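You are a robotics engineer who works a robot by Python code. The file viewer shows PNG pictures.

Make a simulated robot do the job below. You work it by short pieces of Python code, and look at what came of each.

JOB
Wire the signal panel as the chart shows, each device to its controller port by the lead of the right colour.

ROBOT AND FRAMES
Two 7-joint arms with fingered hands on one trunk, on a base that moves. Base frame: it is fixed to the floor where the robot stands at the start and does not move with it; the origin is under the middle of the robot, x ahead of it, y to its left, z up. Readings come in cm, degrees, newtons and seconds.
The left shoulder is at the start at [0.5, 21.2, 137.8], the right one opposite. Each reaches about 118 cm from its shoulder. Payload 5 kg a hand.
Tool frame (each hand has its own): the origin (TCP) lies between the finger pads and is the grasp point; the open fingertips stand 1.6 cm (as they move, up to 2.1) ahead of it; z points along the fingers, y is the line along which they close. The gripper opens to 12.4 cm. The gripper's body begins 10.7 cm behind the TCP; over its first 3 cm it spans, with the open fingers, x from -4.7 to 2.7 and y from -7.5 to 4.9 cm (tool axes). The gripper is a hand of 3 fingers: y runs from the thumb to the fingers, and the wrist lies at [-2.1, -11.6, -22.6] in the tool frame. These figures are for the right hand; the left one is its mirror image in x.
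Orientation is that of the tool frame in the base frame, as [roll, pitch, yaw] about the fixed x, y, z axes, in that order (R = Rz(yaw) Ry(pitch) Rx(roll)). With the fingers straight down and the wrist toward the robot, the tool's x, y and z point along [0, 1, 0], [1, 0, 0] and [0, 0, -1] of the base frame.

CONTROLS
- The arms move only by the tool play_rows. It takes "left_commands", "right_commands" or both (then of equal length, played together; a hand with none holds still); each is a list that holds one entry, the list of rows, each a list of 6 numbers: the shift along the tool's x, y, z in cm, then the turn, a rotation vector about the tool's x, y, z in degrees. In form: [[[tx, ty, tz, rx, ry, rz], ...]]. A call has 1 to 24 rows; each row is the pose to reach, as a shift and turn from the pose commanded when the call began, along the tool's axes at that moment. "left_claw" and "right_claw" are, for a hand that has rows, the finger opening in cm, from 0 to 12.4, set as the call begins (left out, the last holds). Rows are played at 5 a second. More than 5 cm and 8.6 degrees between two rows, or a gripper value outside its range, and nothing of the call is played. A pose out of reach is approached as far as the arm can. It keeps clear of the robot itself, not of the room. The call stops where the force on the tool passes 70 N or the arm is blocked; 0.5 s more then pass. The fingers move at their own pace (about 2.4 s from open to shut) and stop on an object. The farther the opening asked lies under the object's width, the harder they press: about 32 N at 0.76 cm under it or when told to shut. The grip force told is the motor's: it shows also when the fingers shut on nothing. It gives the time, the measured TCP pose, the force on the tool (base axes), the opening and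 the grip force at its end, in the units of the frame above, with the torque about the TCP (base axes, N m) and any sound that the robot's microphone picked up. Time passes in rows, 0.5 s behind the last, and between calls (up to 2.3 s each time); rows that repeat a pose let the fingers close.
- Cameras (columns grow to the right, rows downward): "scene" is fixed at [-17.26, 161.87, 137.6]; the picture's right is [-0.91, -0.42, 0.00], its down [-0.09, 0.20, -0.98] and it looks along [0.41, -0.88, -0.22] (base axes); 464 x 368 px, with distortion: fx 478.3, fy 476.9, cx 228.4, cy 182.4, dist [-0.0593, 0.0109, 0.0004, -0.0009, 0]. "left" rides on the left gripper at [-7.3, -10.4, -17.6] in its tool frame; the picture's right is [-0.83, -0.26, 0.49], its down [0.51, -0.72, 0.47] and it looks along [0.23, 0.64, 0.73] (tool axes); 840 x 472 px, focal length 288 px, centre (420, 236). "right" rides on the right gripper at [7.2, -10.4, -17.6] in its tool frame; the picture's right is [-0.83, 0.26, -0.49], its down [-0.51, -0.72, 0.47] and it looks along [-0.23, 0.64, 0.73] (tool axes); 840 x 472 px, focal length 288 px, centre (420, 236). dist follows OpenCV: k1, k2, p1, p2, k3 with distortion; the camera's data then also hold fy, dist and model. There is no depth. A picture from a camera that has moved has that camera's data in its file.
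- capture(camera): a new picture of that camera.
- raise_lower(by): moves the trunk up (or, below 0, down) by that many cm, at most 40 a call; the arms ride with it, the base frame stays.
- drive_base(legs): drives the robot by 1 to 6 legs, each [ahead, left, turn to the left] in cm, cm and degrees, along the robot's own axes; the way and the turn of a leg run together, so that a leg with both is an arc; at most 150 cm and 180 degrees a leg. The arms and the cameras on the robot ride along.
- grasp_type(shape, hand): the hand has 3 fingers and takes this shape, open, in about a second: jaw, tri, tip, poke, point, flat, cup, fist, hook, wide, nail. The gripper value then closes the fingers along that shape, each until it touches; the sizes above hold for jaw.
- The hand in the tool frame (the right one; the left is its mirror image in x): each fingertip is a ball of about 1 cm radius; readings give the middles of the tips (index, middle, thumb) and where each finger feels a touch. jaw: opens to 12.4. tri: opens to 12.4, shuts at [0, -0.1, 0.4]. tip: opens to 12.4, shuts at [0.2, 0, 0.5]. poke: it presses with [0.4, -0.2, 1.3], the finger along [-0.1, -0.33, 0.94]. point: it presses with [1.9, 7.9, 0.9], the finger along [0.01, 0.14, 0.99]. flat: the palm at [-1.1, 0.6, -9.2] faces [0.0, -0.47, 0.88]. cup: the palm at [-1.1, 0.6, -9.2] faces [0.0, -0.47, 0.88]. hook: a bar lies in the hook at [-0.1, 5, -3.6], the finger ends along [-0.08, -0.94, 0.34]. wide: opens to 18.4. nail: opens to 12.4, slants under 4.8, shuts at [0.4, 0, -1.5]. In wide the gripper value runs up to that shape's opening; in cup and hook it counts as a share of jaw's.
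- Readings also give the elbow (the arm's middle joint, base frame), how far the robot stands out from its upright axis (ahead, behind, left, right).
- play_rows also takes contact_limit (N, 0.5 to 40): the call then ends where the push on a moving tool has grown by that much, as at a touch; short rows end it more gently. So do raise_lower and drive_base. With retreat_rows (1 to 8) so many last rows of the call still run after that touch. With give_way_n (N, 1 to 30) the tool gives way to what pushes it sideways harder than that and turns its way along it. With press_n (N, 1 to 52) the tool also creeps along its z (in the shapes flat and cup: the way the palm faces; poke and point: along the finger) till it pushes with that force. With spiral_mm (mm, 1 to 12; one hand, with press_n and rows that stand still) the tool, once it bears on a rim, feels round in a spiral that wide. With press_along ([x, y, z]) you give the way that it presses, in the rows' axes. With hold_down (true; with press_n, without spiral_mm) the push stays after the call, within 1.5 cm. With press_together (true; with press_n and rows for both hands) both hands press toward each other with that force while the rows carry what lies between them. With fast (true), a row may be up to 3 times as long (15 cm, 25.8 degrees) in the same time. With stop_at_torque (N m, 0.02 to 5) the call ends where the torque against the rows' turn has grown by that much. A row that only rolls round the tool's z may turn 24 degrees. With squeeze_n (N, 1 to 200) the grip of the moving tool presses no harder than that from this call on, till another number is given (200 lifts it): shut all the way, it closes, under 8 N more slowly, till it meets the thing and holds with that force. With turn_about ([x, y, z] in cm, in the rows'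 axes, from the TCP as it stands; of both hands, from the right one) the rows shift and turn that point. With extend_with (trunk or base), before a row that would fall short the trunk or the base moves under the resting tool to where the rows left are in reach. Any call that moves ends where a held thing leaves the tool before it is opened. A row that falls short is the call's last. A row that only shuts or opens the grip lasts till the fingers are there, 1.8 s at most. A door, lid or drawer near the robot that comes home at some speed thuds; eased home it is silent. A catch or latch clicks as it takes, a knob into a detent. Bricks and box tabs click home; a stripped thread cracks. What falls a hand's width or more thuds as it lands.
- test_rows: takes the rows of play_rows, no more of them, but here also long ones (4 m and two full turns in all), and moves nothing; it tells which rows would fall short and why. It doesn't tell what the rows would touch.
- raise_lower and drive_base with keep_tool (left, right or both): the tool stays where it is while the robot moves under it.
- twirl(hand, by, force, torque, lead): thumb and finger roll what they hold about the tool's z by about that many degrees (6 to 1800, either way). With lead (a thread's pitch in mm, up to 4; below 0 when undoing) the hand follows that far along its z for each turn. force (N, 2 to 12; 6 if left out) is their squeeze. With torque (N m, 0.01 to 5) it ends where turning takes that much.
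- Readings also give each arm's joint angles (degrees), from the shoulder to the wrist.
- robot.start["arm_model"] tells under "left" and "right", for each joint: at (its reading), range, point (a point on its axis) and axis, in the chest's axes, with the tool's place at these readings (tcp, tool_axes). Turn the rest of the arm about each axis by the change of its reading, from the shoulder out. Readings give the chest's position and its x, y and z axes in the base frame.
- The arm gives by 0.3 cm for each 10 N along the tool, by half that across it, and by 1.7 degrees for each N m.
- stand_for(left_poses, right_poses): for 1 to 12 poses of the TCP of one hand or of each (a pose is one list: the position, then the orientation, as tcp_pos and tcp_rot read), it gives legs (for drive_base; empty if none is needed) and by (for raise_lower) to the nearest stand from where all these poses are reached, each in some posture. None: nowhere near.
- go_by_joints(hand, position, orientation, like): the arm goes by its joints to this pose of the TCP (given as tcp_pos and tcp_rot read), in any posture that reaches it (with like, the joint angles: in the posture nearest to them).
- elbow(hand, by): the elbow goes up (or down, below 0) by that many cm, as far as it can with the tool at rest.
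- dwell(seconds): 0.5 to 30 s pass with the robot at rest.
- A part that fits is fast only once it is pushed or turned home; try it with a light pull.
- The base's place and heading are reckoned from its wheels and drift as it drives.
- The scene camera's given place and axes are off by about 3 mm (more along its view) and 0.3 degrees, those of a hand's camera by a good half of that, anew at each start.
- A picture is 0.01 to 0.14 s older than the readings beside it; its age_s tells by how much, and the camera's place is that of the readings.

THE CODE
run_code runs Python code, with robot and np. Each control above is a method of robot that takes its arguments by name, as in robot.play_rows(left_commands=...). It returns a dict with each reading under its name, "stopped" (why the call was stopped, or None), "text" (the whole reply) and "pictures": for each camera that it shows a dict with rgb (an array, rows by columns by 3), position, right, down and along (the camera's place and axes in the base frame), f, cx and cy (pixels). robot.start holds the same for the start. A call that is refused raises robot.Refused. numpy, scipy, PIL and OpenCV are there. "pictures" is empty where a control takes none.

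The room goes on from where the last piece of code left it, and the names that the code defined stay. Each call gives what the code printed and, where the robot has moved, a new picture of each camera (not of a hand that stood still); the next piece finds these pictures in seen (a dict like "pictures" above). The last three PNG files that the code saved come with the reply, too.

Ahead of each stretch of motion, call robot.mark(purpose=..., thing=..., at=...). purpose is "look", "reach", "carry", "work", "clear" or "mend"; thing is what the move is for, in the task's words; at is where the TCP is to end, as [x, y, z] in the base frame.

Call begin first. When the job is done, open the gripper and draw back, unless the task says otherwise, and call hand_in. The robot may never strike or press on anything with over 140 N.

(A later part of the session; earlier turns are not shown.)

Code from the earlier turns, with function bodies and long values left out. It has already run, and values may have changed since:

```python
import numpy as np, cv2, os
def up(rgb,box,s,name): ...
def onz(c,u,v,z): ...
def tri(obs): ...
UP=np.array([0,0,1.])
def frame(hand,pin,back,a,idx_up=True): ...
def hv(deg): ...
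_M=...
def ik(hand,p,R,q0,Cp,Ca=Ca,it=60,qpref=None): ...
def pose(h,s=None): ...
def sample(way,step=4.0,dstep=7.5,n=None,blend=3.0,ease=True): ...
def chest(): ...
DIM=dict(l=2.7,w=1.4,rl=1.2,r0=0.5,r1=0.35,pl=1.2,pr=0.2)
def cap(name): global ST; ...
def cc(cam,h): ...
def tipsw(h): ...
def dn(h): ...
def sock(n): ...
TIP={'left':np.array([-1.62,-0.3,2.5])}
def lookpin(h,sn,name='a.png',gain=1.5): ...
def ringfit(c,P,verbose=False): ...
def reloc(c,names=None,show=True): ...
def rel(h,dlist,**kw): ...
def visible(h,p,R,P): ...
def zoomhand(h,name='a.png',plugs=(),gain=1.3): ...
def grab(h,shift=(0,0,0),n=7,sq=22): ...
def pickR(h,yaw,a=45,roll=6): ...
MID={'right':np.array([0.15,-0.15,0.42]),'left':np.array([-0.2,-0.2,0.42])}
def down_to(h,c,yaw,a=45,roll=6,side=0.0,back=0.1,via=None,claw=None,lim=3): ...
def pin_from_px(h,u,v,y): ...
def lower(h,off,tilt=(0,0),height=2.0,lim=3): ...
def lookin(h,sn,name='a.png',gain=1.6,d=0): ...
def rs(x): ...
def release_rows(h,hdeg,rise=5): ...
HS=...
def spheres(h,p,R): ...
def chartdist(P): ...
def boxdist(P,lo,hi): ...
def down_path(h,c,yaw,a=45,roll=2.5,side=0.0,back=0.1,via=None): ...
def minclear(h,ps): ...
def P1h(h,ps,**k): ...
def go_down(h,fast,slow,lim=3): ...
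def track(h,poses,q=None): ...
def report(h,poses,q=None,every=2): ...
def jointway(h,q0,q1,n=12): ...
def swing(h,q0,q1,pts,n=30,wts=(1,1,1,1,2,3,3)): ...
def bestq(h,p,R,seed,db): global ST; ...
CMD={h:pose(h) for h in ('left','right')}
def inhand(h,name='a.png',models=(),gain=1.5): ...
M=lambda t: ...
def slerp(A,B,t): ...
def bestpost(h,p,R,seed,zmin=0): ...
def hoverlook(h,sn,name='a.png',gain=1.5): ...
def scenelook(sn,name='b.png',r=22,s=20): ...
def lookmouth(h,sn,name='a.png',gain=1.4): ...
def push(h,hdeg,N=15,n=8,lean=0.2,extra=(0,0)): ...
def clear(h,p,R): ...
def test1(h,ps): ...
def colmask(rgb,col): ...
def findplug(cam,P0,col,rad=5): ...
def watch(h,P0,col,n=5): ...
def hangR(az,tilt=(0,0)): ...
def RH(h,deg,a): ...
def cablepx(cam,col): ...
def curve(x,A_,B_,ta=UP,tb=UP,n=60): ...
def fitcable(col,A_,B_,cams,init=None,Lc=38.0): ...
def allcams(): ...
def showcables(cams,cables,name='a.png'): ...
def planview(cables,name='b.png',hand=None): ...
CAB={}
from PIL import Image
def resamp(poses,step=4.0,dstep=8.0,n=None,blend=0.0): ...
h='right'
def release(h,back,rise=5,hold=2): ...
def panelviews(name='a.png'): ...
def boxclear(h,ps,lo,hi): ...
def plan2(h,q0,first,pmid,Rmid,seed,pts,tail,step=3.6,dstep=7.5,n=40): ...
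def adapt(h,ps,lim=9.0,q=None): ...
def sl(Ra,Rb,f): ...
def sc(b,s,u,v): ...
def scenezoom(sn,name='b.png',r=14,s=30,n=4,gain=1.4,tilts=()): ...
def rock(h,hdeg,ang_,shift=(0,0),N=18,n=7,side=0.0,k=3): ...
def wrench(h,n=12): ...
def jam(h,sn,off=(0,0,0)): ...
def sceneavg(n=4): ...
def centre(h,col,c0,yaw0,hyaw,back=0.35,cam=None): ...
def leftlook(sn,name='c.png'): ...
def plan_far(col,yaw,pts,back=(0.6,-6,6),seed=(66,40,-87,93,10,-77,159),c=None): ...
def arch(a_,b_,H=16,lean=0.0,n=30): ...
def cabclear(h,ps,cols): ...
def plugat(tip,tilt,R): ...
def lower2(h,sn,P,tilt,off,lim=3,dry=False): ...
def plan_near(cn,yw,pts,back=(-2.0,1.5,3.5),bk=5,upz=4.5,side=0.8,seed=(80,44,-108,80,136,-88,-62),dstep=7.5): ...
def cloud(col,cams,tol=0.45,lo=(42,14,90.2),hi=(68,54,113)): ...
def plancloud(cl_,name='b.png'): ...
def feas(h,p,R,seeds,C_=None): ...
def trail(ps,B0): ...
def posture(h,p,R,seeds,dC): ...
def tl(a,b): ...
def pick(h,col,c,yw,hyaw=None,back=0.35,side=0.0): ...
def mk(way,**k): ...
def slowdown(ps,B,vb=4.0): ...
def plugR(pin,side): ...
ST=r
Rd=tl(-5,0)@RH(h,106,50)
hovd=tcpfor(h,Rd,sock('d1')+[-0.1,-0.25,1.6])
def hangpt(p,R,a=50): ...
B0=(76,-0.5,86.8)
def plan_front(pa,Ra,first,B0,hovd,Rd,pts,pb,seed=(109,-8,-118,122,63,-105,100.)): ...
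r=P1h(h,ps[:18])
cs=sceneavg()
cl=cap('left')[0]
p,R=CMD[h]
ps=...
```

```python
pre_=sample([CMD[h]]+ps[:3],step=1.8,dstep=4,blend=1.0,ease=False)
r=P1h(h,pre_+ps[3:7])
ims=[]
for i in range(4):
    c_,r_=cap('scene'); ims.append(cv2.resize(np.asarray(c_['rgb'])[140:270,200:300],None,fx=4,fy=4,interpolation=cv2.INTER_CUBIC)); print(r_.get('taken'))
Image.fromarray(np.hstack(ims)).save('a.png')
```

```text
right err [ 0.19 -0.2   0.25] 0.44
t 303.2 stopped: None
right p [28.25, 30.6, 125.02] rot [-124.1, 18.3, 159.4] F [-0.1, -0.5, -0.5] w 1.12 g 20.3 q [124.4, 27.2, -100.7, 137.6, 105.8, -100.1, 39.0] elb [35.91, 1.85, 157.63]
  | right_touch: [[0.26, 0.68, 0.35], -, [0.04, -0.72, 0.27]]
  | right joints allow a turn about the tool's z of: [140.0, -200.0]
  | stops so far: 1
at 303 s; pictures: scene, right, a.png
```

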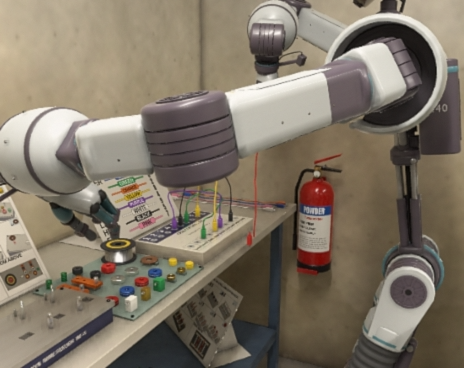

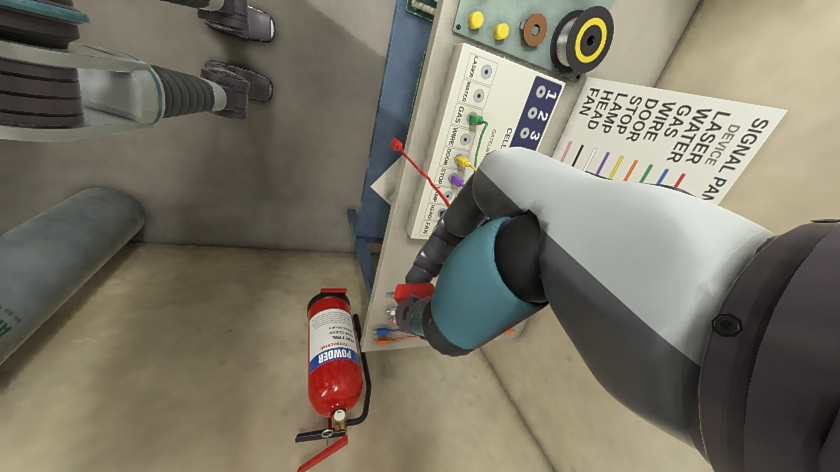

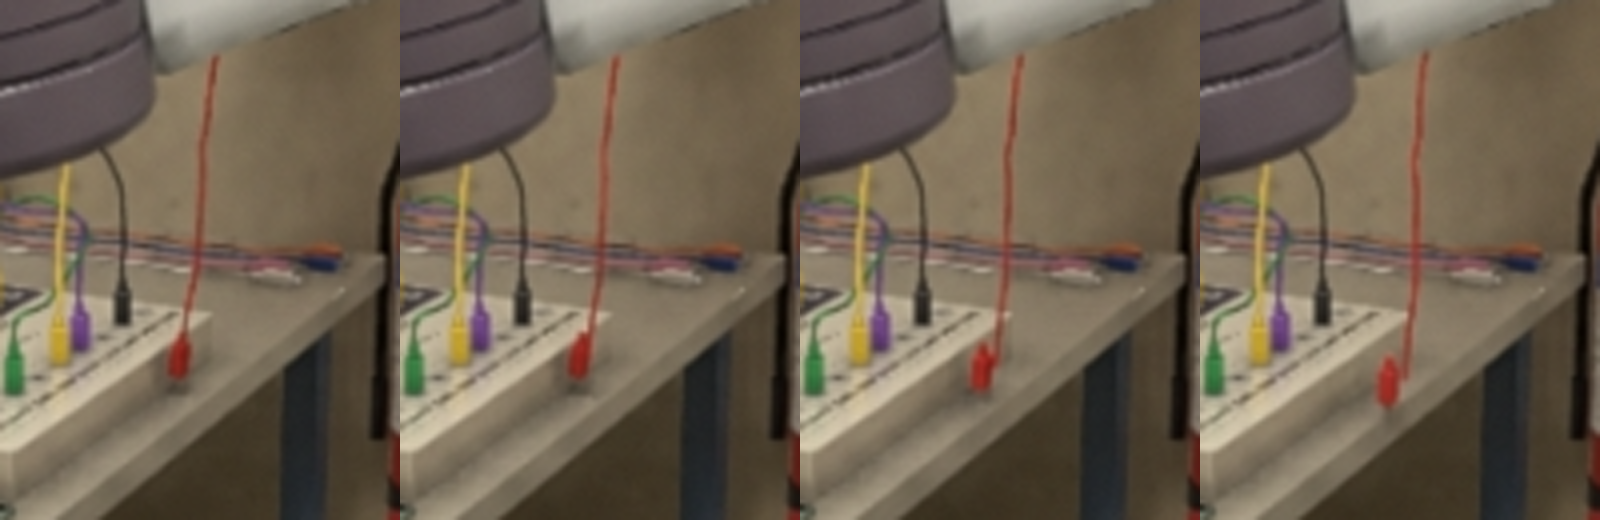

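```python
out,a_,b_=watch(h,np.array([37,32,90.]),'red',n=8)
```

```text
[38.33 29.3  88.45] [0.08, 0.08]
 [34.29 32.93 87.62] [0.29, 0.29]
None (np.float64(262.17379421221864), np.float64(242.24560557341908))
None (np.float64(263.2848879248012), np.float64(241.70372378886478))
None (np.float64(262.1328730620155), np.float64(242.70857558139534))
 [33.27 34.66 88.01] [0.0, 0.0]
 [36.45 31.55 88.01] [0.04, 0.04]
 [39.03 28.59 88.27] [0.02, 0.02]
at 307 s; pictures: none, as the robot has not moved
```

```python
rest=sample([CMD[h]]+ps[7:],step=3.8,dstep=7.5,blend=1.0); rest=adapt(h,rest,10); print(len(rest),test1(h,rest))
r=P1h(h,rest); print(r['right_fingertips'],r['right_torque'])
cam,c=hoverlook(h,'d1','a.png',gain=1.2); cs,b=scenezoom('d1','b.png',r=18,s=22,gain=1.1); cl,bl=leftlook('d1','c.png')
```

```text
14 every row is in reach
right err [-0.12 -0.01 -0.27] 0.48
t 313.1 stopped: None
right p [47.51, 50.47, 94.1] rot [173.5, 41.5, 101.4] F [0.5, 0.0, -0.7] w 1.06 g 19.9 q [93.9, -0.3, -122.4, 109.9, 39.0, -106.4, 90.4] elb [44.0, 23.74, 133.73]
  | right_touch: [[0.4, 0.78, 0.39], -, [0.04, -0.7, 0.39]]
  | right joints allow a turn about the tool's z of: [60.0, -220.0]
  | stops so far: 1
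[[0.49, 1.31, 0.47], [-1.31, -0.31, -7.13], [-0.11, -1.39, 0.28]] [0.01, -0.02, -0.02]
reloc [('c1', [0.49, -0.63]), ('d1', [0.28, -0.64]), ('d4', [0.28, -0.86])] [ 0.01  0.35 -0.2   0.06  0.01  0.04] 0.09001794289349618
at 314 s; pictures: scene, right, a.png, b.png, c.png
```

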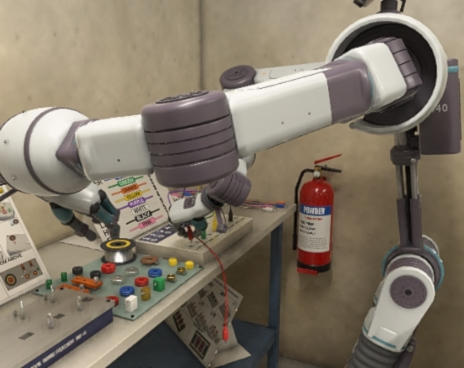

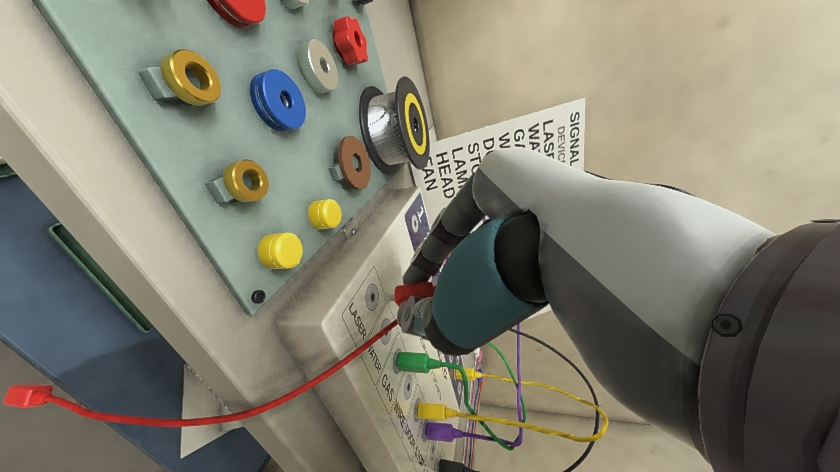

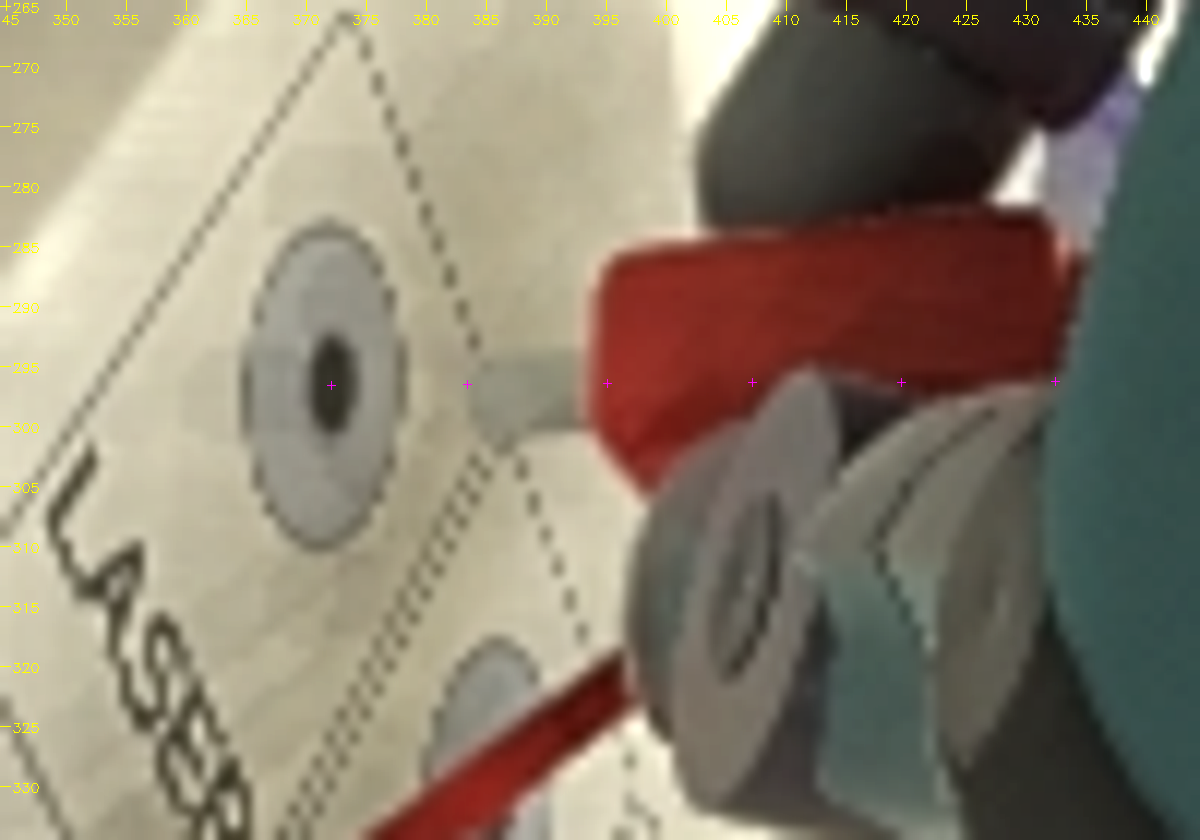

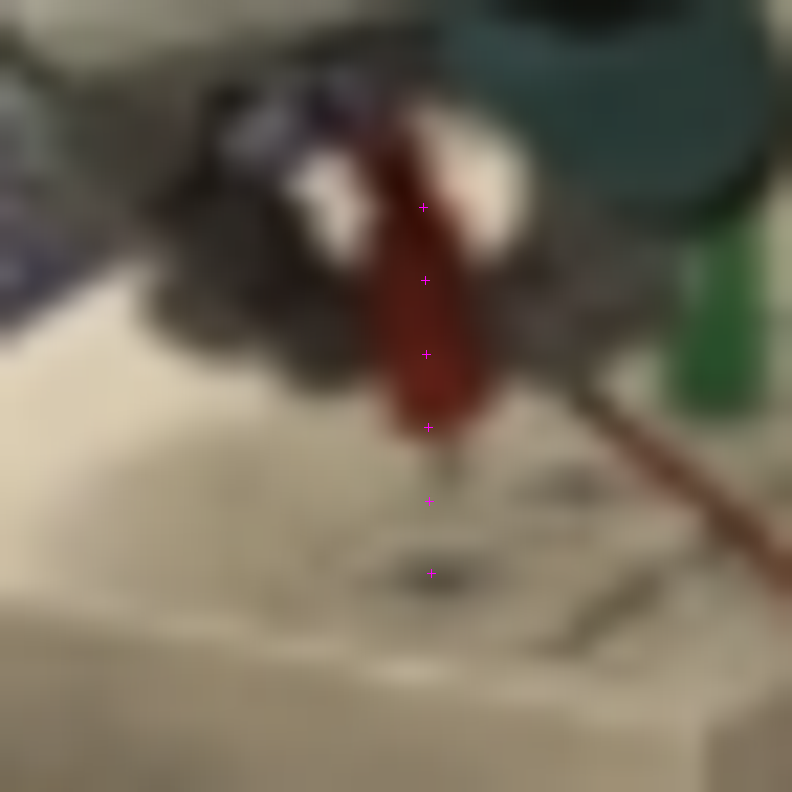

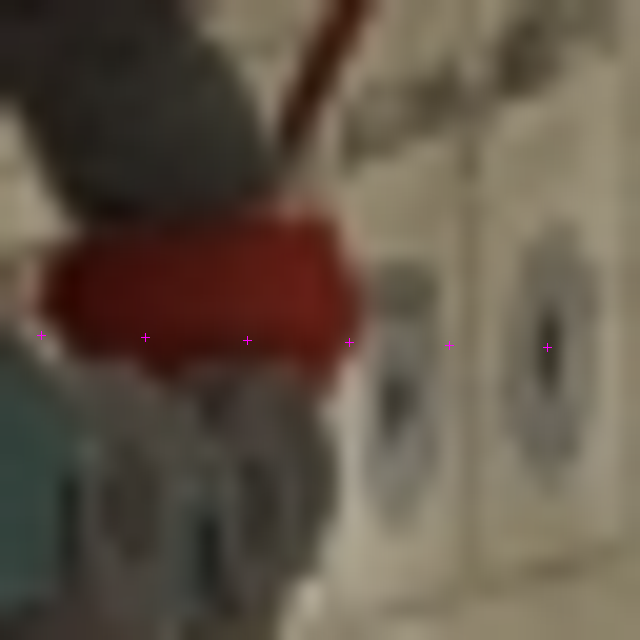

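```python
P,e=tri([(c,383.6,297.7),(cl,*sc(bl,20,434,290))]); print(P-sock('d1'),e)
P2,e=tri([(c,383.6,297.7),(cs,*sc(b,22,450,490))]); print(P2-sock('d1'),e)
for z in (1.0,1.1,1.2,1.3,1.4): print(z,onz(c,383.6,297.7,90+z)-sock('d1'))
off=c['position']-cc(cam,h)['position']; t=np.array(tipsw(h))-sock('d1')+off; print(t[[0,2]],(t[0]+t[2])/2)
T_,e=tri([(c,433,291.5),(cl,*sc(bl,20,70,300))]); print(T_-sock('d1'),e)
```

```text
[-0.42  0.25  1.26] [0.0, 0.0]
[-0.52  0.35  1.34] [0.0, 0.0]
1.0 [-0.04 -0.08  1.  ]
1.1 [-0.19  0.05  1.1 ]
1.2 [-0.33  0.18  1.2 ]
1.3 [-0.48  0.31  1.3 ]
1.4 [-0.62  0.44  1.4 ]
[[ 1.1   0.88  3.34]
 [-1.44 -0.17  3.65]] [-0.17  0.36  3.49]
[-0.18  0.64  5.09] [0.13, 0.13]
at 314 s; pictures: none, as the robot has not moved
```

```python
robot.mark(purpose='work',thing='red lead plug into the LASER socket',at=[47.7,50.1,92.0])
r=lower2(h,'d1',np.array([-0.43,0.26,1.27]),(6.3,3.0),off)
c2=lookmouth(h,'d1','a.png',gain=1.3); off=c2['position']-cc(cap(h)[0],h)['position']; jam(h,'d1',off); cl,bl=leftlook('d1','c.png')
```

```text
[ 1.63 -0.5   2.03] every row is in reach {'chart': (21.8, 11, 8), 'wall': (39.3, 11, 0), 'panel': (-0.2, 0, 8), 'table': (3.8, 0, 8)}
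right err [ 0.21 -0.08  0.66] 0.22
t 316.6 stopped: stopped in row 8 (right hand): the force on the tool changed by as much as was asked; the commanded pose now lies on the row's line, as far along as the tool got
right p [47.86, 49.99, 92.51] rot [165.0, 39.5, 95.9] F [0.0, 1.3, -0.5] w 1.03 g 19.6 q [92.5, -0.7, -125.6, 110.4, 33.0, -108.2, 96.4] elb [43.92, 24.11, 132.11]
  | right_touch: [[0.29, 0.73, 0.4], -, [0.0, -0.79, 0.26]]
  | right joints allow a turn about the tool's z of: [60.0, -240.0]
  | stops so far: 1
  | stopped in row 8 (right hand): the force on the tool changed by as much as was asked; the commanded pose now lies on the row's line, as far along as the tool got
depth 0.337034090089503
F [ 0.   1.3 -0.5] T [4. 2. 1.] top pressed toward (N cm): [-2.1  0.6]
no sockets
at 317 s; pictures: scene, right, a.png, c.png
```

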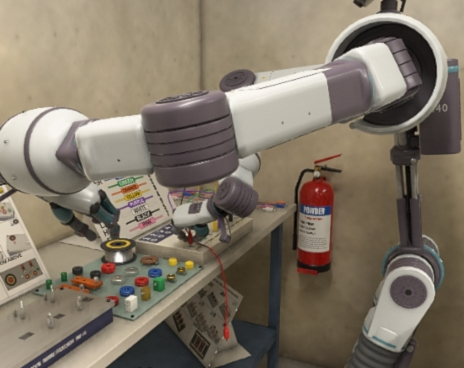

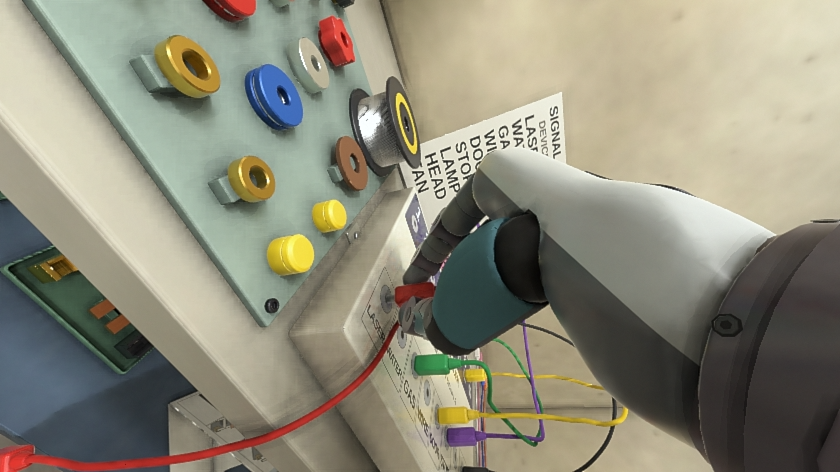

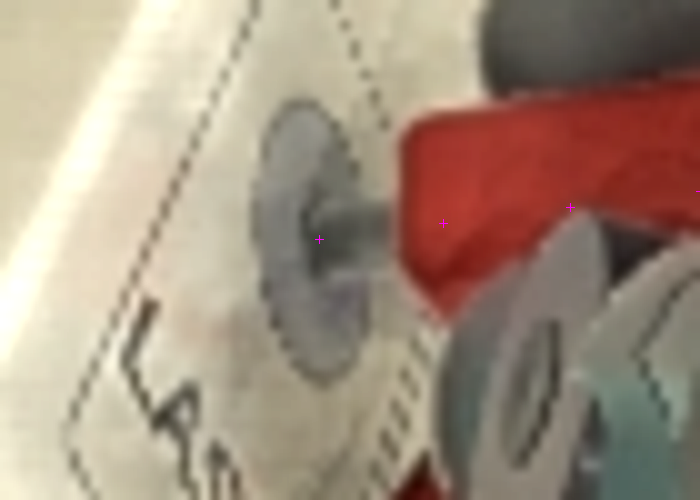

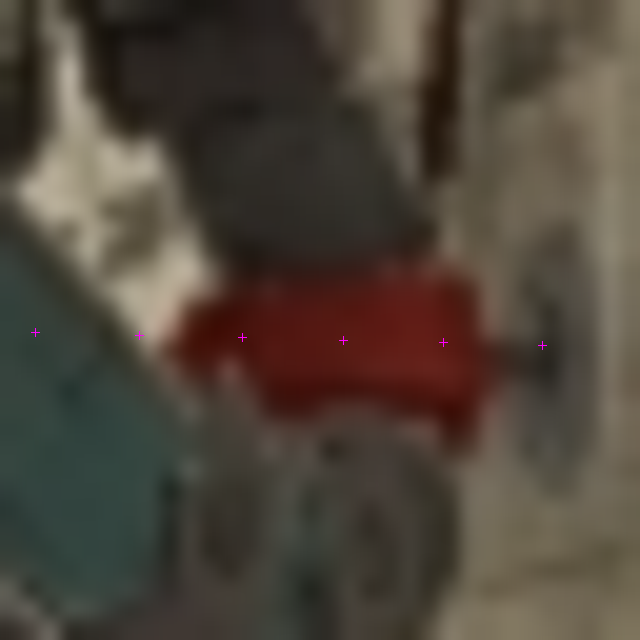

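```python
r=push(h,100,N=18,lean=0.05,n=9,extra=(-0.05,0)); jam(h,'d1',off)
c2=lookin(h,'d1','a.png',gain=1.4,d=0.0); print(np.array(tipsw(h))-sock('d1')+off)
```

```text
right err [-0.11  0.18 -0.49] 0.13
t 321.2 stopped: None
right p [47.71, 50.12, 92.02] rot [164.6, 39.5, 95.7] F [1.4, 2.4, 15.9] w 0.94 g 20.5 q [91.7, -0.9, -125.9, 109.7, 32.2, -108.3, 96.6] elb [43.8, 23.77, 131.41]
  | left_mean force: [0.22, 0.06, 0.14]
  | right_mean force: [0.44, 2.59, 15.11]
  | right_touch: [[0.02, 0.77, 0.32], -, [-0.43, -0.56, 0.33]]
  | right joints allow a turn about the tool's z of: [60.0, -240.0]
  | stops so far: 1
no snap [[0.3, 1.44, 0.48], [-1.31, -0.31, -7.13], [-0.61, -1.18, 0.23]]
F [ 1.4  2.4 15.9] T [-2. -7. -3.] top pressed toward (N cm): [ 5.6 -6.1]
[[ 1.59  0.4   1.72]
 [-2.41  3.14  8.04]
 [-0.89 -0.85  1.94]]
at 321 s; pictures: scene, right, a.png
```

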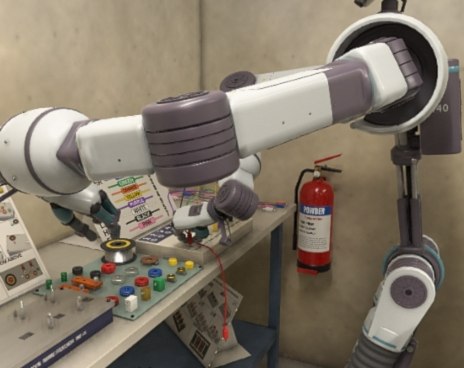

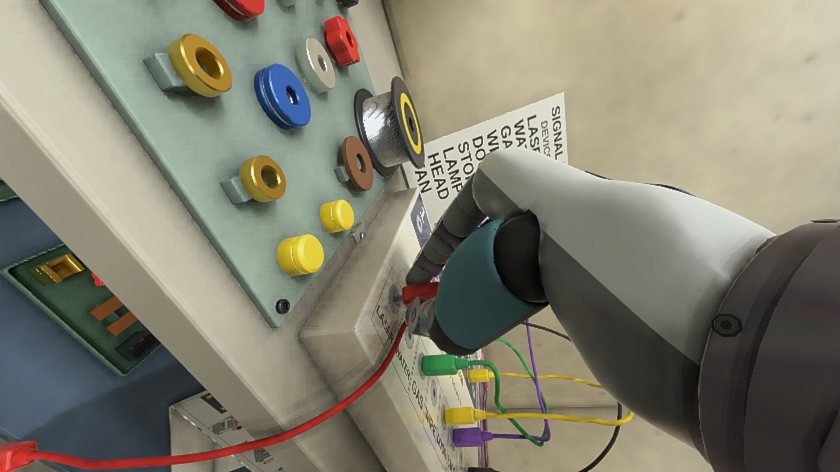

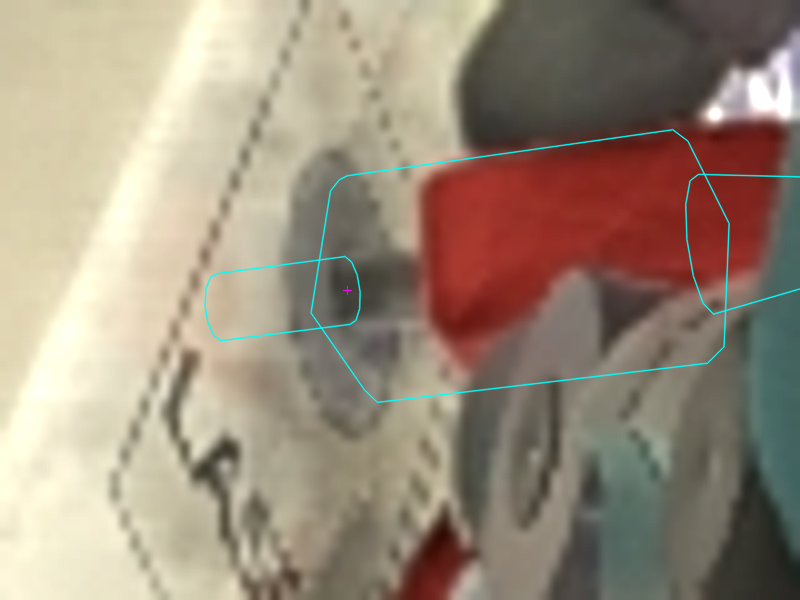

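```python
ims=[np.asarray(cap('left')[0]['rgb']).astype(float) for _ in range(5)]; m=np.clip(np.mean(ims,0)*1.8,0,255); up(m,bl,24,'a.png')
cs,b=scenezoom('d1','b.png',r=14,s=26,gain=1.2)
ims=[np.asarray(cap(h)[0]['rgb']).astype(float) for _ in range(6)]; m=np.clip((np.mean(ims,0)-15)*1.7,0,255); up(m,(380,280,420,320),20,'c.png')
c2=reloc(cc(cap(h)[0],h)); print(off)
```

```text
reloc [('c1', [0.09, -0.5]), ('d4', [-0.03, -0.58])] [ 0.13  0.32 -0.06  0.04  0.01  0.12] 0.03636705094550052
[ 0.11  0.3  -0.05]
at 321 s; pictures: a.png, b.png, c.png
```

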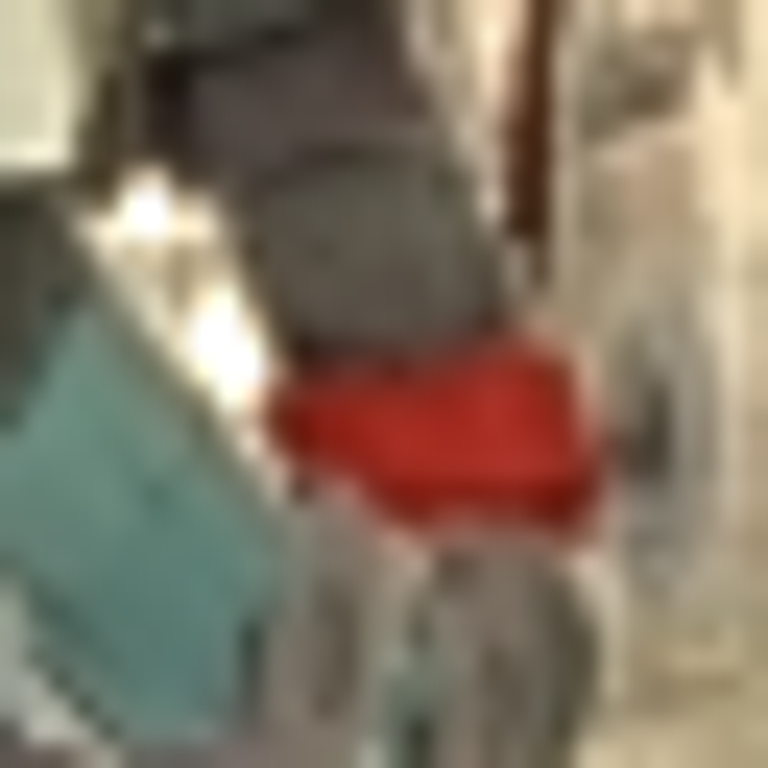

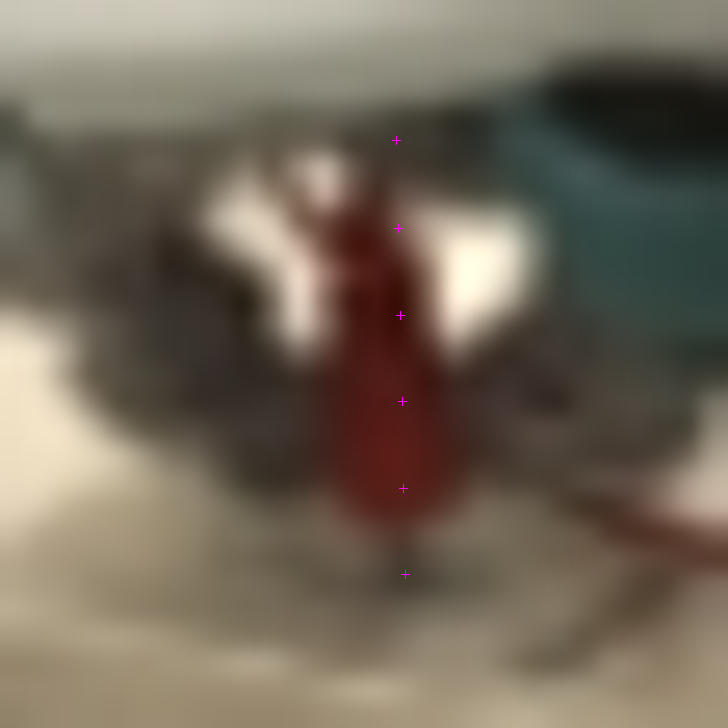

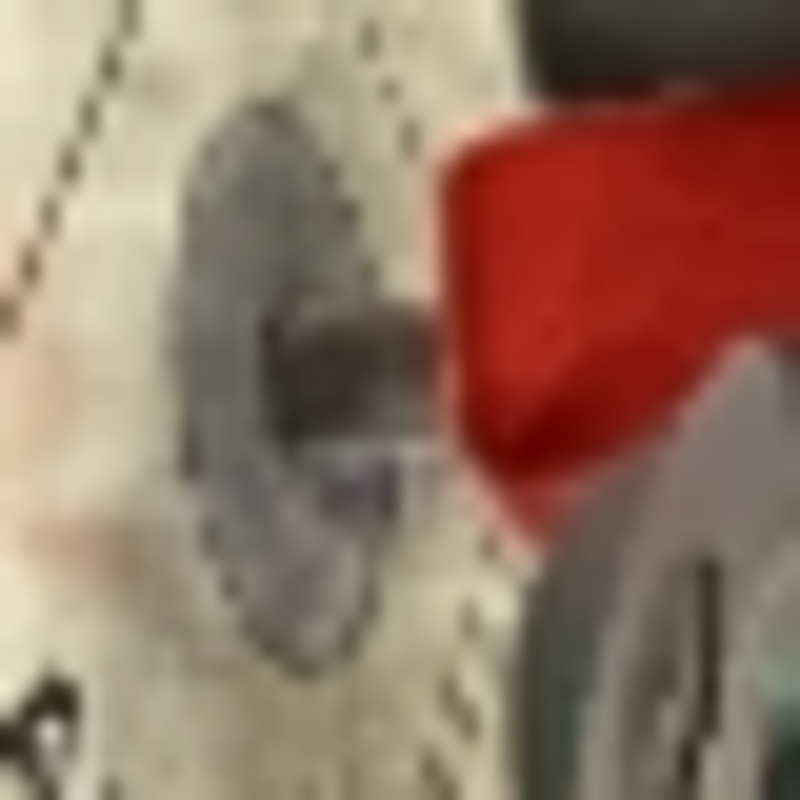

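```python
p,R=CMD[h]
ps=[(p+[-0.08,0.1,0.3],R),(p+[-0.2,0.25,0.45],R),(p+[-0.22,0.27,0.3],R)]
r=P1h(h,ps,quiet=True); print(r['right_wrist_force'],pose(h)[0]); CMD[h]=(pose(h)[0],R)
r=push(h,100,N=16,lean=0.0,n=8); jam(h,'d1',off)
c2=lookin(h,'d1','a.png',gain=1.4,d=0.0); print(np.array(tipsw(h))-sock('d1')+off)
```

```text
[1.1, 1.1, 8.2] [47.67 50.18 91.98]
right err [ 0.1   0.15 -0.17] 0.2
t 324.1 stopped: None
right p [47.77, 50.33, 91.81] rot [164.4, 39.6, 95.5] F [1.9, -0.1, 16.1] w 0.94 g 20.5 q [91.4, -1.1, -125.8, 109.5, 32.1, -108.6, 96.5] elb [43.56, 23.99, 131.32]
  | left_mean force: [0.05, -0.07, -0.06]
  | right_mean force: [1.78, 0.44, 13.86]
  | right_touch: [[0.02, 0.84, 0.51], -, [-0.38, -0.49, 0.22]]
  | right joints allow a turn about the tool's z of: [60.0, -240.0]
  | stops so far: 1
no snap [[0.3, 1.44, 0.48], [-1.31, -0.31, -7.13], [-0.68, -1.2, 0.17]]
F [ 1.9 -0.1 16.1] T [-1. -9. -1.] top pressed toward (N cm): [7.9 3.7]
[[ 1.65  0.61  1.51]
 [-2.36  3.37  7.82]
 [-0.86 -0.66  1.82]]
at 324 s; pictures: scene, a.png
```

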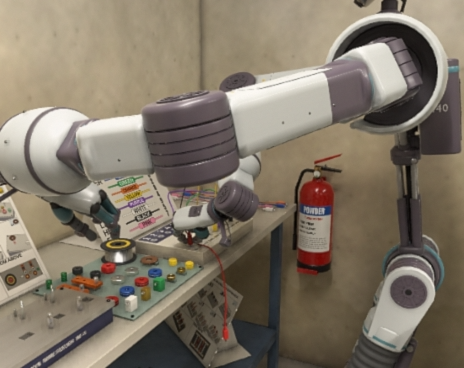

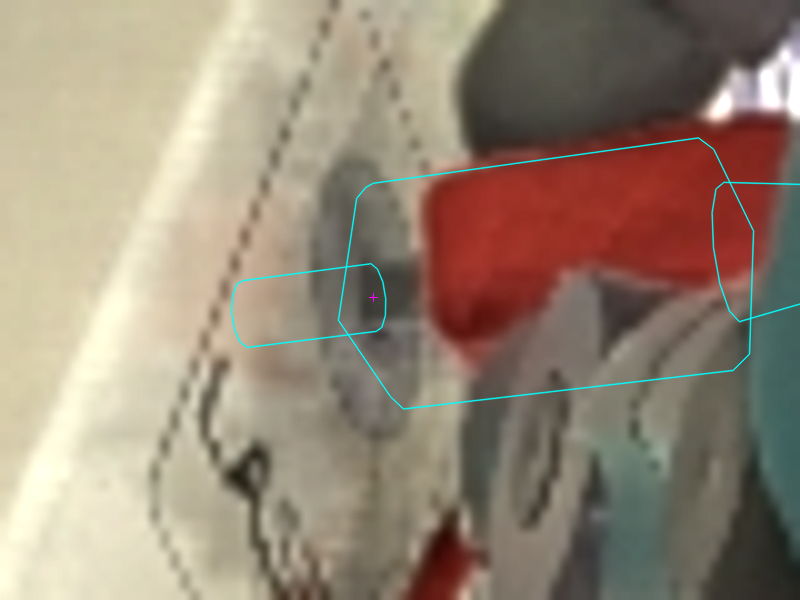

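```python
r=rock(h,96,0,shift=(-0.4,-0.05),N=17,n=7,side=-4,k=4); jam(h,'d1',off)
c2=lookin(h,'d1','a.png',gain=1.4,d=0.0); print(np.array(tipsw(h))-sock('d1')+off)
```

```text
right err [-0.05  0.07 -0.28] 0.05
t 325.7 stopped: None
right p [47.31, 50.35, 91.52] rot [159.2, 39.5, 92.2] F [4.0, 1.9, 15.3] w 0.92 g 19.9 q [90.3, -2.2, -127.5, 109.4, 29.2, -111.6, 99.2] elb [43.4, 25.27, 130.5]
  | left_mean force: [0.02, 0.16, 0.01]
  | right_mean force: [4.59, 1.76, 12.57]
  | right_touch: [[0.09, 0.95, 0.53], -, [-0.42, -0.39, 0.26]]
  | right joints allow a turn about the tool's z of: [50.0, -240.0]
  | heard: snap
  | stops so far: 1
SNAP [[0.26, 1.52, 0.45], [-1.31, -0.31, -7.13], [-0.68, -1.2, 0.17]]
F [ 4.   1.9 15.3] T [-10.  -3.  -2.] top pressed toward (N cm): [-8.2 -8.6]
[[ 1.27  0.64  1.4 ]
 [-3.24  3.35  7.36]
 [-1.32 -0.64  1.45]]
at 326 s; pictures: scene, right, a.png
```

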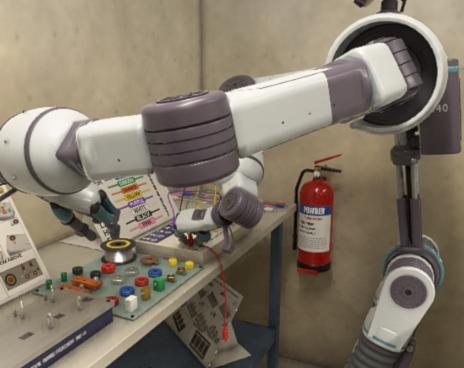

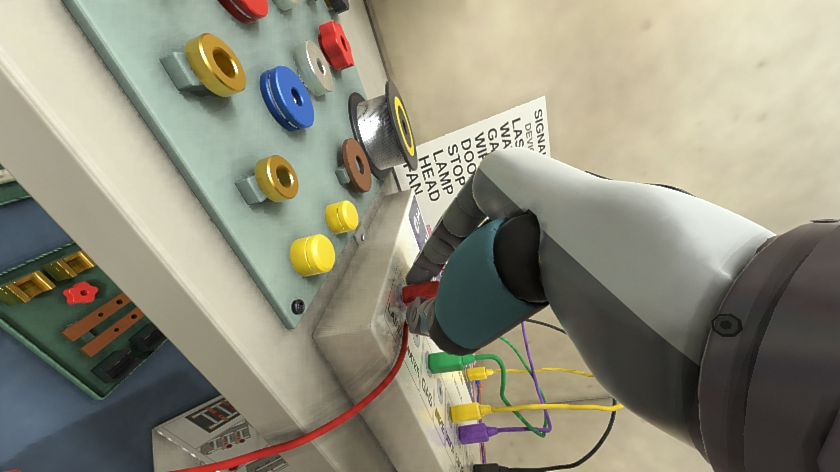

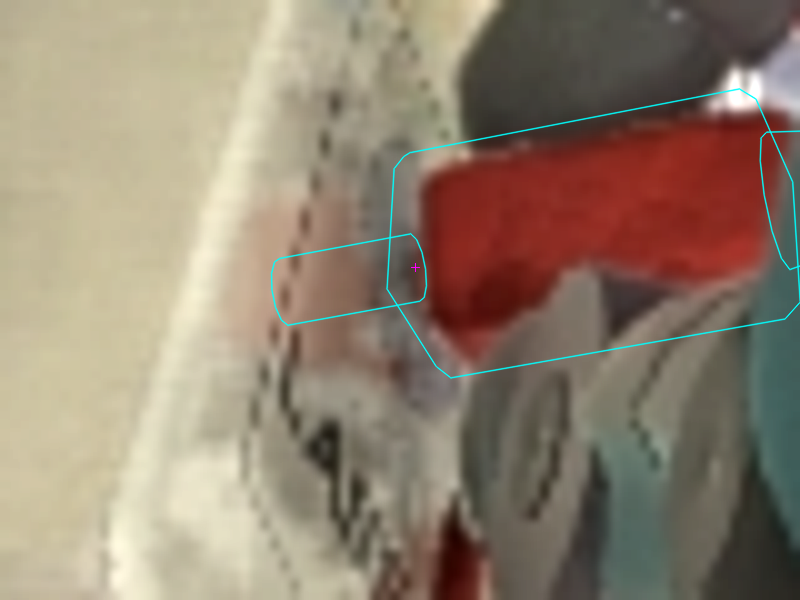

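```python
ps,gf,p1=plan_far('white',4,[(43,50,108),(42,30,114),(55,8,111),(72,-3,101)],back=(-1.5,2.5,4.5),seed=(66,35,-88,72,12,-72,158),c=np.array([87.5,-5.3,86.83]))
tr=report(h,ps,every=2); print(len(ps),cabclear(h,ps,['yellow','black'])); print(test1(h,ps[:24]))
```

```text
0 ok [47. 51. 93.] [  91.   -3. -126.  110.   30. -113.   99.] dq 2 E [ 44.  26. 131.] W [ 28.  60. 108.]
2 ok [ 45.  52. 101.] [  96.    1. -119.  120.   32. -114.  100.] dq 7 E [ 44.  22. 135.] W [ 26.  58. 116.]
4 ok [ 43.  49. 108.] [ 100.   12. -113.  133.   31. -110.  105.] dq 6 E [ 44.  14. 139.] W [ 24.  51. 125.]
6 ok [ 43.  42. 111.] [ 101.   26. -110.  142.   31. -107.  109.] dq 7 E [ 41.   2. 140.] W [ 24.  42. 128.]
7 FAIL [ 42.  38. 112.] [ 101.   34. -109.  144.   30. -105.  112.] dq 7 E [ 38.  -3. 140.] W [ 26.  38. 130.]
8 FAIL [ 42.  34. 113.] [ 101.   42. -108.  144.   30. -103.  115.] dq 8 E [ 34.  -9. 140.] W [ 28.  34. 130.]
9 FAIL [ 43.  30. 114.] [ 101.   49. -107.  144.   30. -100.  118.] dq 8 E [ 30. -14. 139.] W [ 30.  30. 131.]
10 FAIL [ 44.  27. 114.] [ 100.   55. -106.  144.   29.  -98.  121.] dq 6 E [ 26. -17. 139.] W [ 31.  27. 131.]
11 FAIL [ 46.  23. 113.] [  99.   60. -106.  144.   28.  -95.  125.] dq 5 E [ 23. -19. 138.] W [ 31.  24. 131.]
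12 FAIL [ 48.  20. 113.] [  98.   64. -105.  144.   28.  -93.  128.] dq 4 E [ 20. -21. 138.] W [ 31.  22. 130.]
14 ok [ 52.  13. 112.] [  96.   70. -105.  140.   26.  -88.  134.] dq 3 E [ 16. -23. 137.] W [ 34.  17. 129.]
16 ok [ 57.   7. 110.] [  94.   72. -104.  132.   24.  -83.  139.] dq 4 E [ 14. -24. 136.] W [ 38.  12. 126.]
18 ok [ 63.   3. 106.] [  91.   69. -104.  121.   23.  -78.  145.] dq 5 E [ 16. -23. 135.] W [ 44.   9. 123.]
20 ok [ 69.  -1. 103.] [  88.   65. -104.  110.   22.  -73.  152.] dq 6 E [ 19. -21. 134.] W [ 50.   7. 119.]
22 ok [74. -4. 98.] [  84.   59. -103.   97.   21.  -68.  158.] dq 6 E [ 23. -19. 131.] W [ 56.   5. 113.]
24 ok [80. -5. 92.] [  80.   51. -102.   83.   21.  -63.  165.] dq 7 E [ 27. -15. 128.] W [ 61.   5. 107.]
25 ok [81. -5. 91.] [  79.   49. -102.   79.   21.  -62.  166.] dq 4 E [ 28. -13. 127.] W [ 63.   5. 106.]
{'chart': (12.3, 23, 25), 'wall': (10.0, 6, 25), 'panel': (1.0, 0, 0), 'table': (3.4, 6, 25)}
26 [14.4, 15.9, 15.5, 15.5, 14.9, 12.3, 9.7, 7.8, 7.3, 7.6, 6.5, 6.4, 6.8, 8.1, 10.6, 13.5, 15.6, 16.7, 17.9, 17.5, 17.2, 17.3, 16.5, 15.6, 15.1, 14.9]
right hand would fall short: row 8, 9, 10, 11, 12, 13, 14, 15, 16 (row 8: joint 4 at its end (1 is at the shoulder); short by 2.1 cm and 3.0 degrees; another posture of the arm reaches the last pose;
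at 326 s; pictures: scene
```

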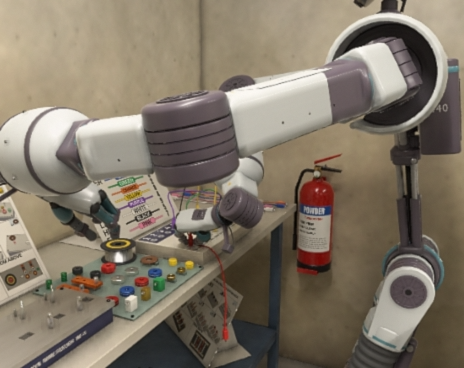

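```python
import time
from PIL import Image
for n in ('scene','left','right'):
    a,_=cap(n); im=Image.fromarray(a['rgb']); 
    if n=='scene': im=im.resize((928,736),Image.LANCZOS)
    im.save(n+'.png')
```

```text
at 326 s; pictures: scene.png, left.png, right.png
```

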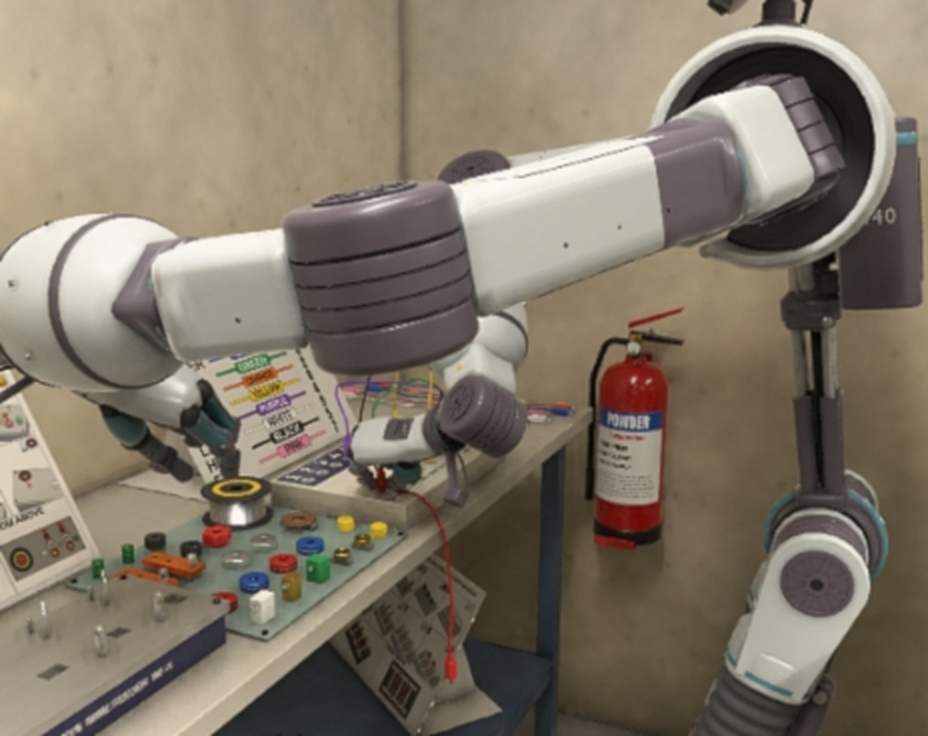

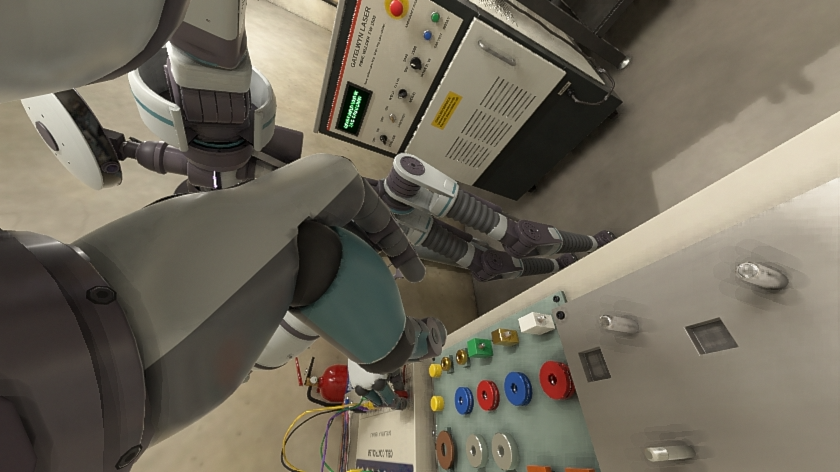

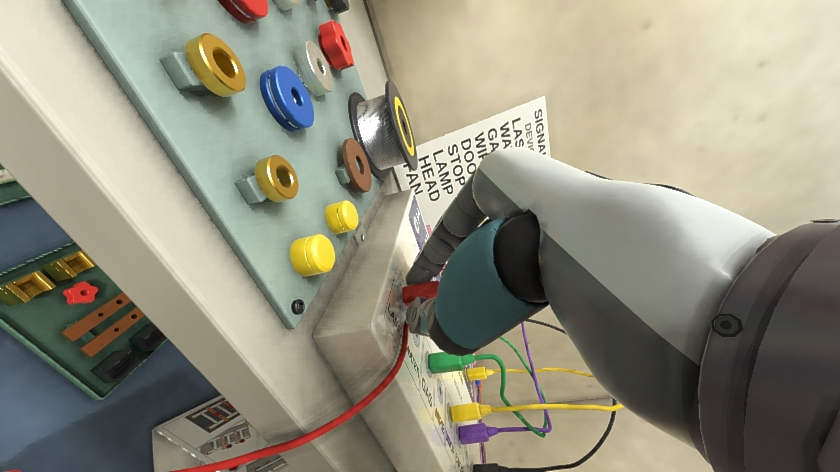

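```python
np.set_printoptions(precision=2,suppress=True)
p,R=pose('right'); print(p,'\n',R); print(RH('right',96,45)); print(RH('right',276,45))
print('wrist',p+R@np.array([-2.1,-11.6,-22.6]))
print({k:np.round(sock(k),2).tolist() for k in [a+str(i) for a in 'cd' for i in range(1,10)]})
print(MID,TIP,DIM); print(HS)
print(ST['text'])
print({k:(v.shape) for k,v in CAB.items()})
for hh in ('left','right'): print(_M[hh]['rg'])
```

```text
[47.31 50.35 91.52] 
 [[-0.03  0.93  0.38]
 [ 0.77  0.26 -0.58]
 [-0.64  0.27 -0.72]]
[[-0.07  0.99  0.07]
 [ 0.7   0.1  -0.7 ]
 [-0.71  0.   -0.71]]
[[ 0.07 -0.99 -0.07]
 [-0.7  -0.1   0.7 ]
 [-0.71  0.   -0.71]]
wrist [ 28.1   58.82 105.98]
{'c1': [60.21, 50.32, 90.0], 'c2': [60.2, 46.53, 90.0], 'c3': [60.19, 42.73, 90.0], 'c4': [60.18, 38.93, 90.0], 'c5': [60.17, 35.13, 90.0], 'c6': [60.16, 31.33, 90.0], 'c7': [60.15, 27.54, 90.0], 'c8': [60.14, 23.74, 90.0], 'c9': [60.13, 19.94, 90.0], 'd1': [47.71, 50.36, 90.0], 'd2': [47.7, 46.56, 90.0], 'd3': [47.69, 42.76, 90.0], 'd4': [47.68, 38.96, 90.0], 'd5': [47.67, 35.16, 90.0], 'd6': [47.66, 31.37, 90.0], 'd7': [47.65, 27.57, 90.0], 'd8': [47.64, 23.77, 90.0], 'd9': [47.63, 19.97, 90.0]}
{'right': array([ 0.15, -0.15,  0.42]), 'left': array([-0.2 , -0.2 ,  0.42])} {'left': array([-1.62, -0.3 ,  2.5 ]), 'right': array([ 1.63, -0.5 ,  2.03])} {'l': 2.8, 'w': 1.3, 'rl': 1.1, 'r0': 0.5, 'r1': 0.33, 'pl': 1.05, 'pr': 0.25}
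[[  0.    -2.4    0.4    1.25]
 [  0.    -3.4   -1.9    1.4 ]
 [  0.    -3.8   -3.5    1.2 ]
 [  0.    -4.1   -5.1    1.5 ]
 [  0.    -4.3   -8.5    2.  ]
 [  0.    -4.5  -12.     2.3 ]
 [  0.2    2.3    0.5    1.25]
 [  0.3    3.45  -1.2    1.3 ]
 [  0.6    4.6   -3.8    1.3 ]
 [  0.8    4.5   -6.5    1.4 ]
 [  0.8    4.    -9.     1.8 ]
 [ -1.4    5.9   -3.3    1.3 ]
 [ -1.4    3.9   -3.4    1.1 ]
 [ -1.4    1.9   -3.5    1.2 ]
 [ -1.3   -0.4   -5.7    1.  ]
 [ -1.6    4.8   -6.5    1.4 ]
 [ -1.8    4.    -9.     1.8 ]
 [  0.3    1.   -11.     2.4 ]
 [ -2.3    1.   -11.     2.4 ]
 [  0.3   -2.   -13.     2.4 ]
 [ -2.3   -2.   -13.     2.4 ]
 [ -2.    -7.   -16.5    4.2 ]
 [ -2.1  -11.6  -22.6    5.5 ]
 [  7.4  -11.   -18.3    2.2 ]
 [  3.5   -9.   -17.5    1.  ]]
time_s: 325.7
left_tcp_pos: [46.23, 88.77, 105.92]
left_tcp_rot: [168.4, -33.6, -72.6]
left_wrist_force: [0.2, -0.6, -0.5]
left_mean force: [0.02, 0.16, 0.01]
left_torque: [-0.01, -0.01, 0.0]
left_gripper_width: 3.49
left_finger_force: 0.1
left_shape: tip
left_fingertips: [[-0.12, 2.58, 0.49], [1.27, -0.41, -5.66], [-0.02, -2.65, 0.31]]
left_joint angles: [68.5, 69.4, -69.2, 80.7, 129.2, -114.8, -159.8]
left_elbow: [15.06, 106.23, 129.6]
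right_tcp_pos: [47.31, 50.35, 91.52]
right_tcp_rot: [159.2, 39.5, 92.2]
right_wrist_force: [4.0, 1.9, 15.3]
right_mean force: [4.59, 1.76, 12.57]
right_torque: [-0.1, -0.03, -0.02]
right_gripper_width: 0.92
right_finger_force: 19.9
right_shape: tip
right_fingertips: [[0.26, 1.52, 0.45], [-1.31, -0.31, -7.13], [-0.68, -1.2, 0.17]]
right_touch: [[0.09, 0.95, 0.53], -, [-0.42, -0.39, 0.26]]
right_joint angles: [90.3, -2.2, -127.5, 109.4, 29.2, -111.6, 99.2]
right_elbow: [43.4, 25.27, 130.5]
right joints allow a turn about the tool's z of: [50.0, -240.0]
trunk travel left (down, up): [-56.3, 0.0]
robot x, y, heading: [-4.02, 41.54, -0.4]
stands out: [67.7, 26.0, 75.3, 28.8]
chest position: [-5.59, 41.85, 138.14]
chest axes: [[0.9931, -0.0054, -0.1175], [0.0054, 1.0, 0.0], [0.1175, -0.0006, 0.9931]]
heard: snap
stops so far: 1
{'purple': (60, 3), 'green': (60, 3), 'yellow': (30, 3), 'black': (30, 3)}
[[ -66.  170.]
 [ -23.  147.]
 [-147.  147.]
 [   2.  144.]
 [-164.  164.]
 [-115.  115.]
 [-172.  172.]]
[[ -66.  170.]
 [ -23.  147.]
 [-147.  147.]
 [   2.  144.]
 [-164.  164.]
 [-115.  115.]
 [-172.  172.]]
at 326 s; pictures: none, as the robot has not moved
```

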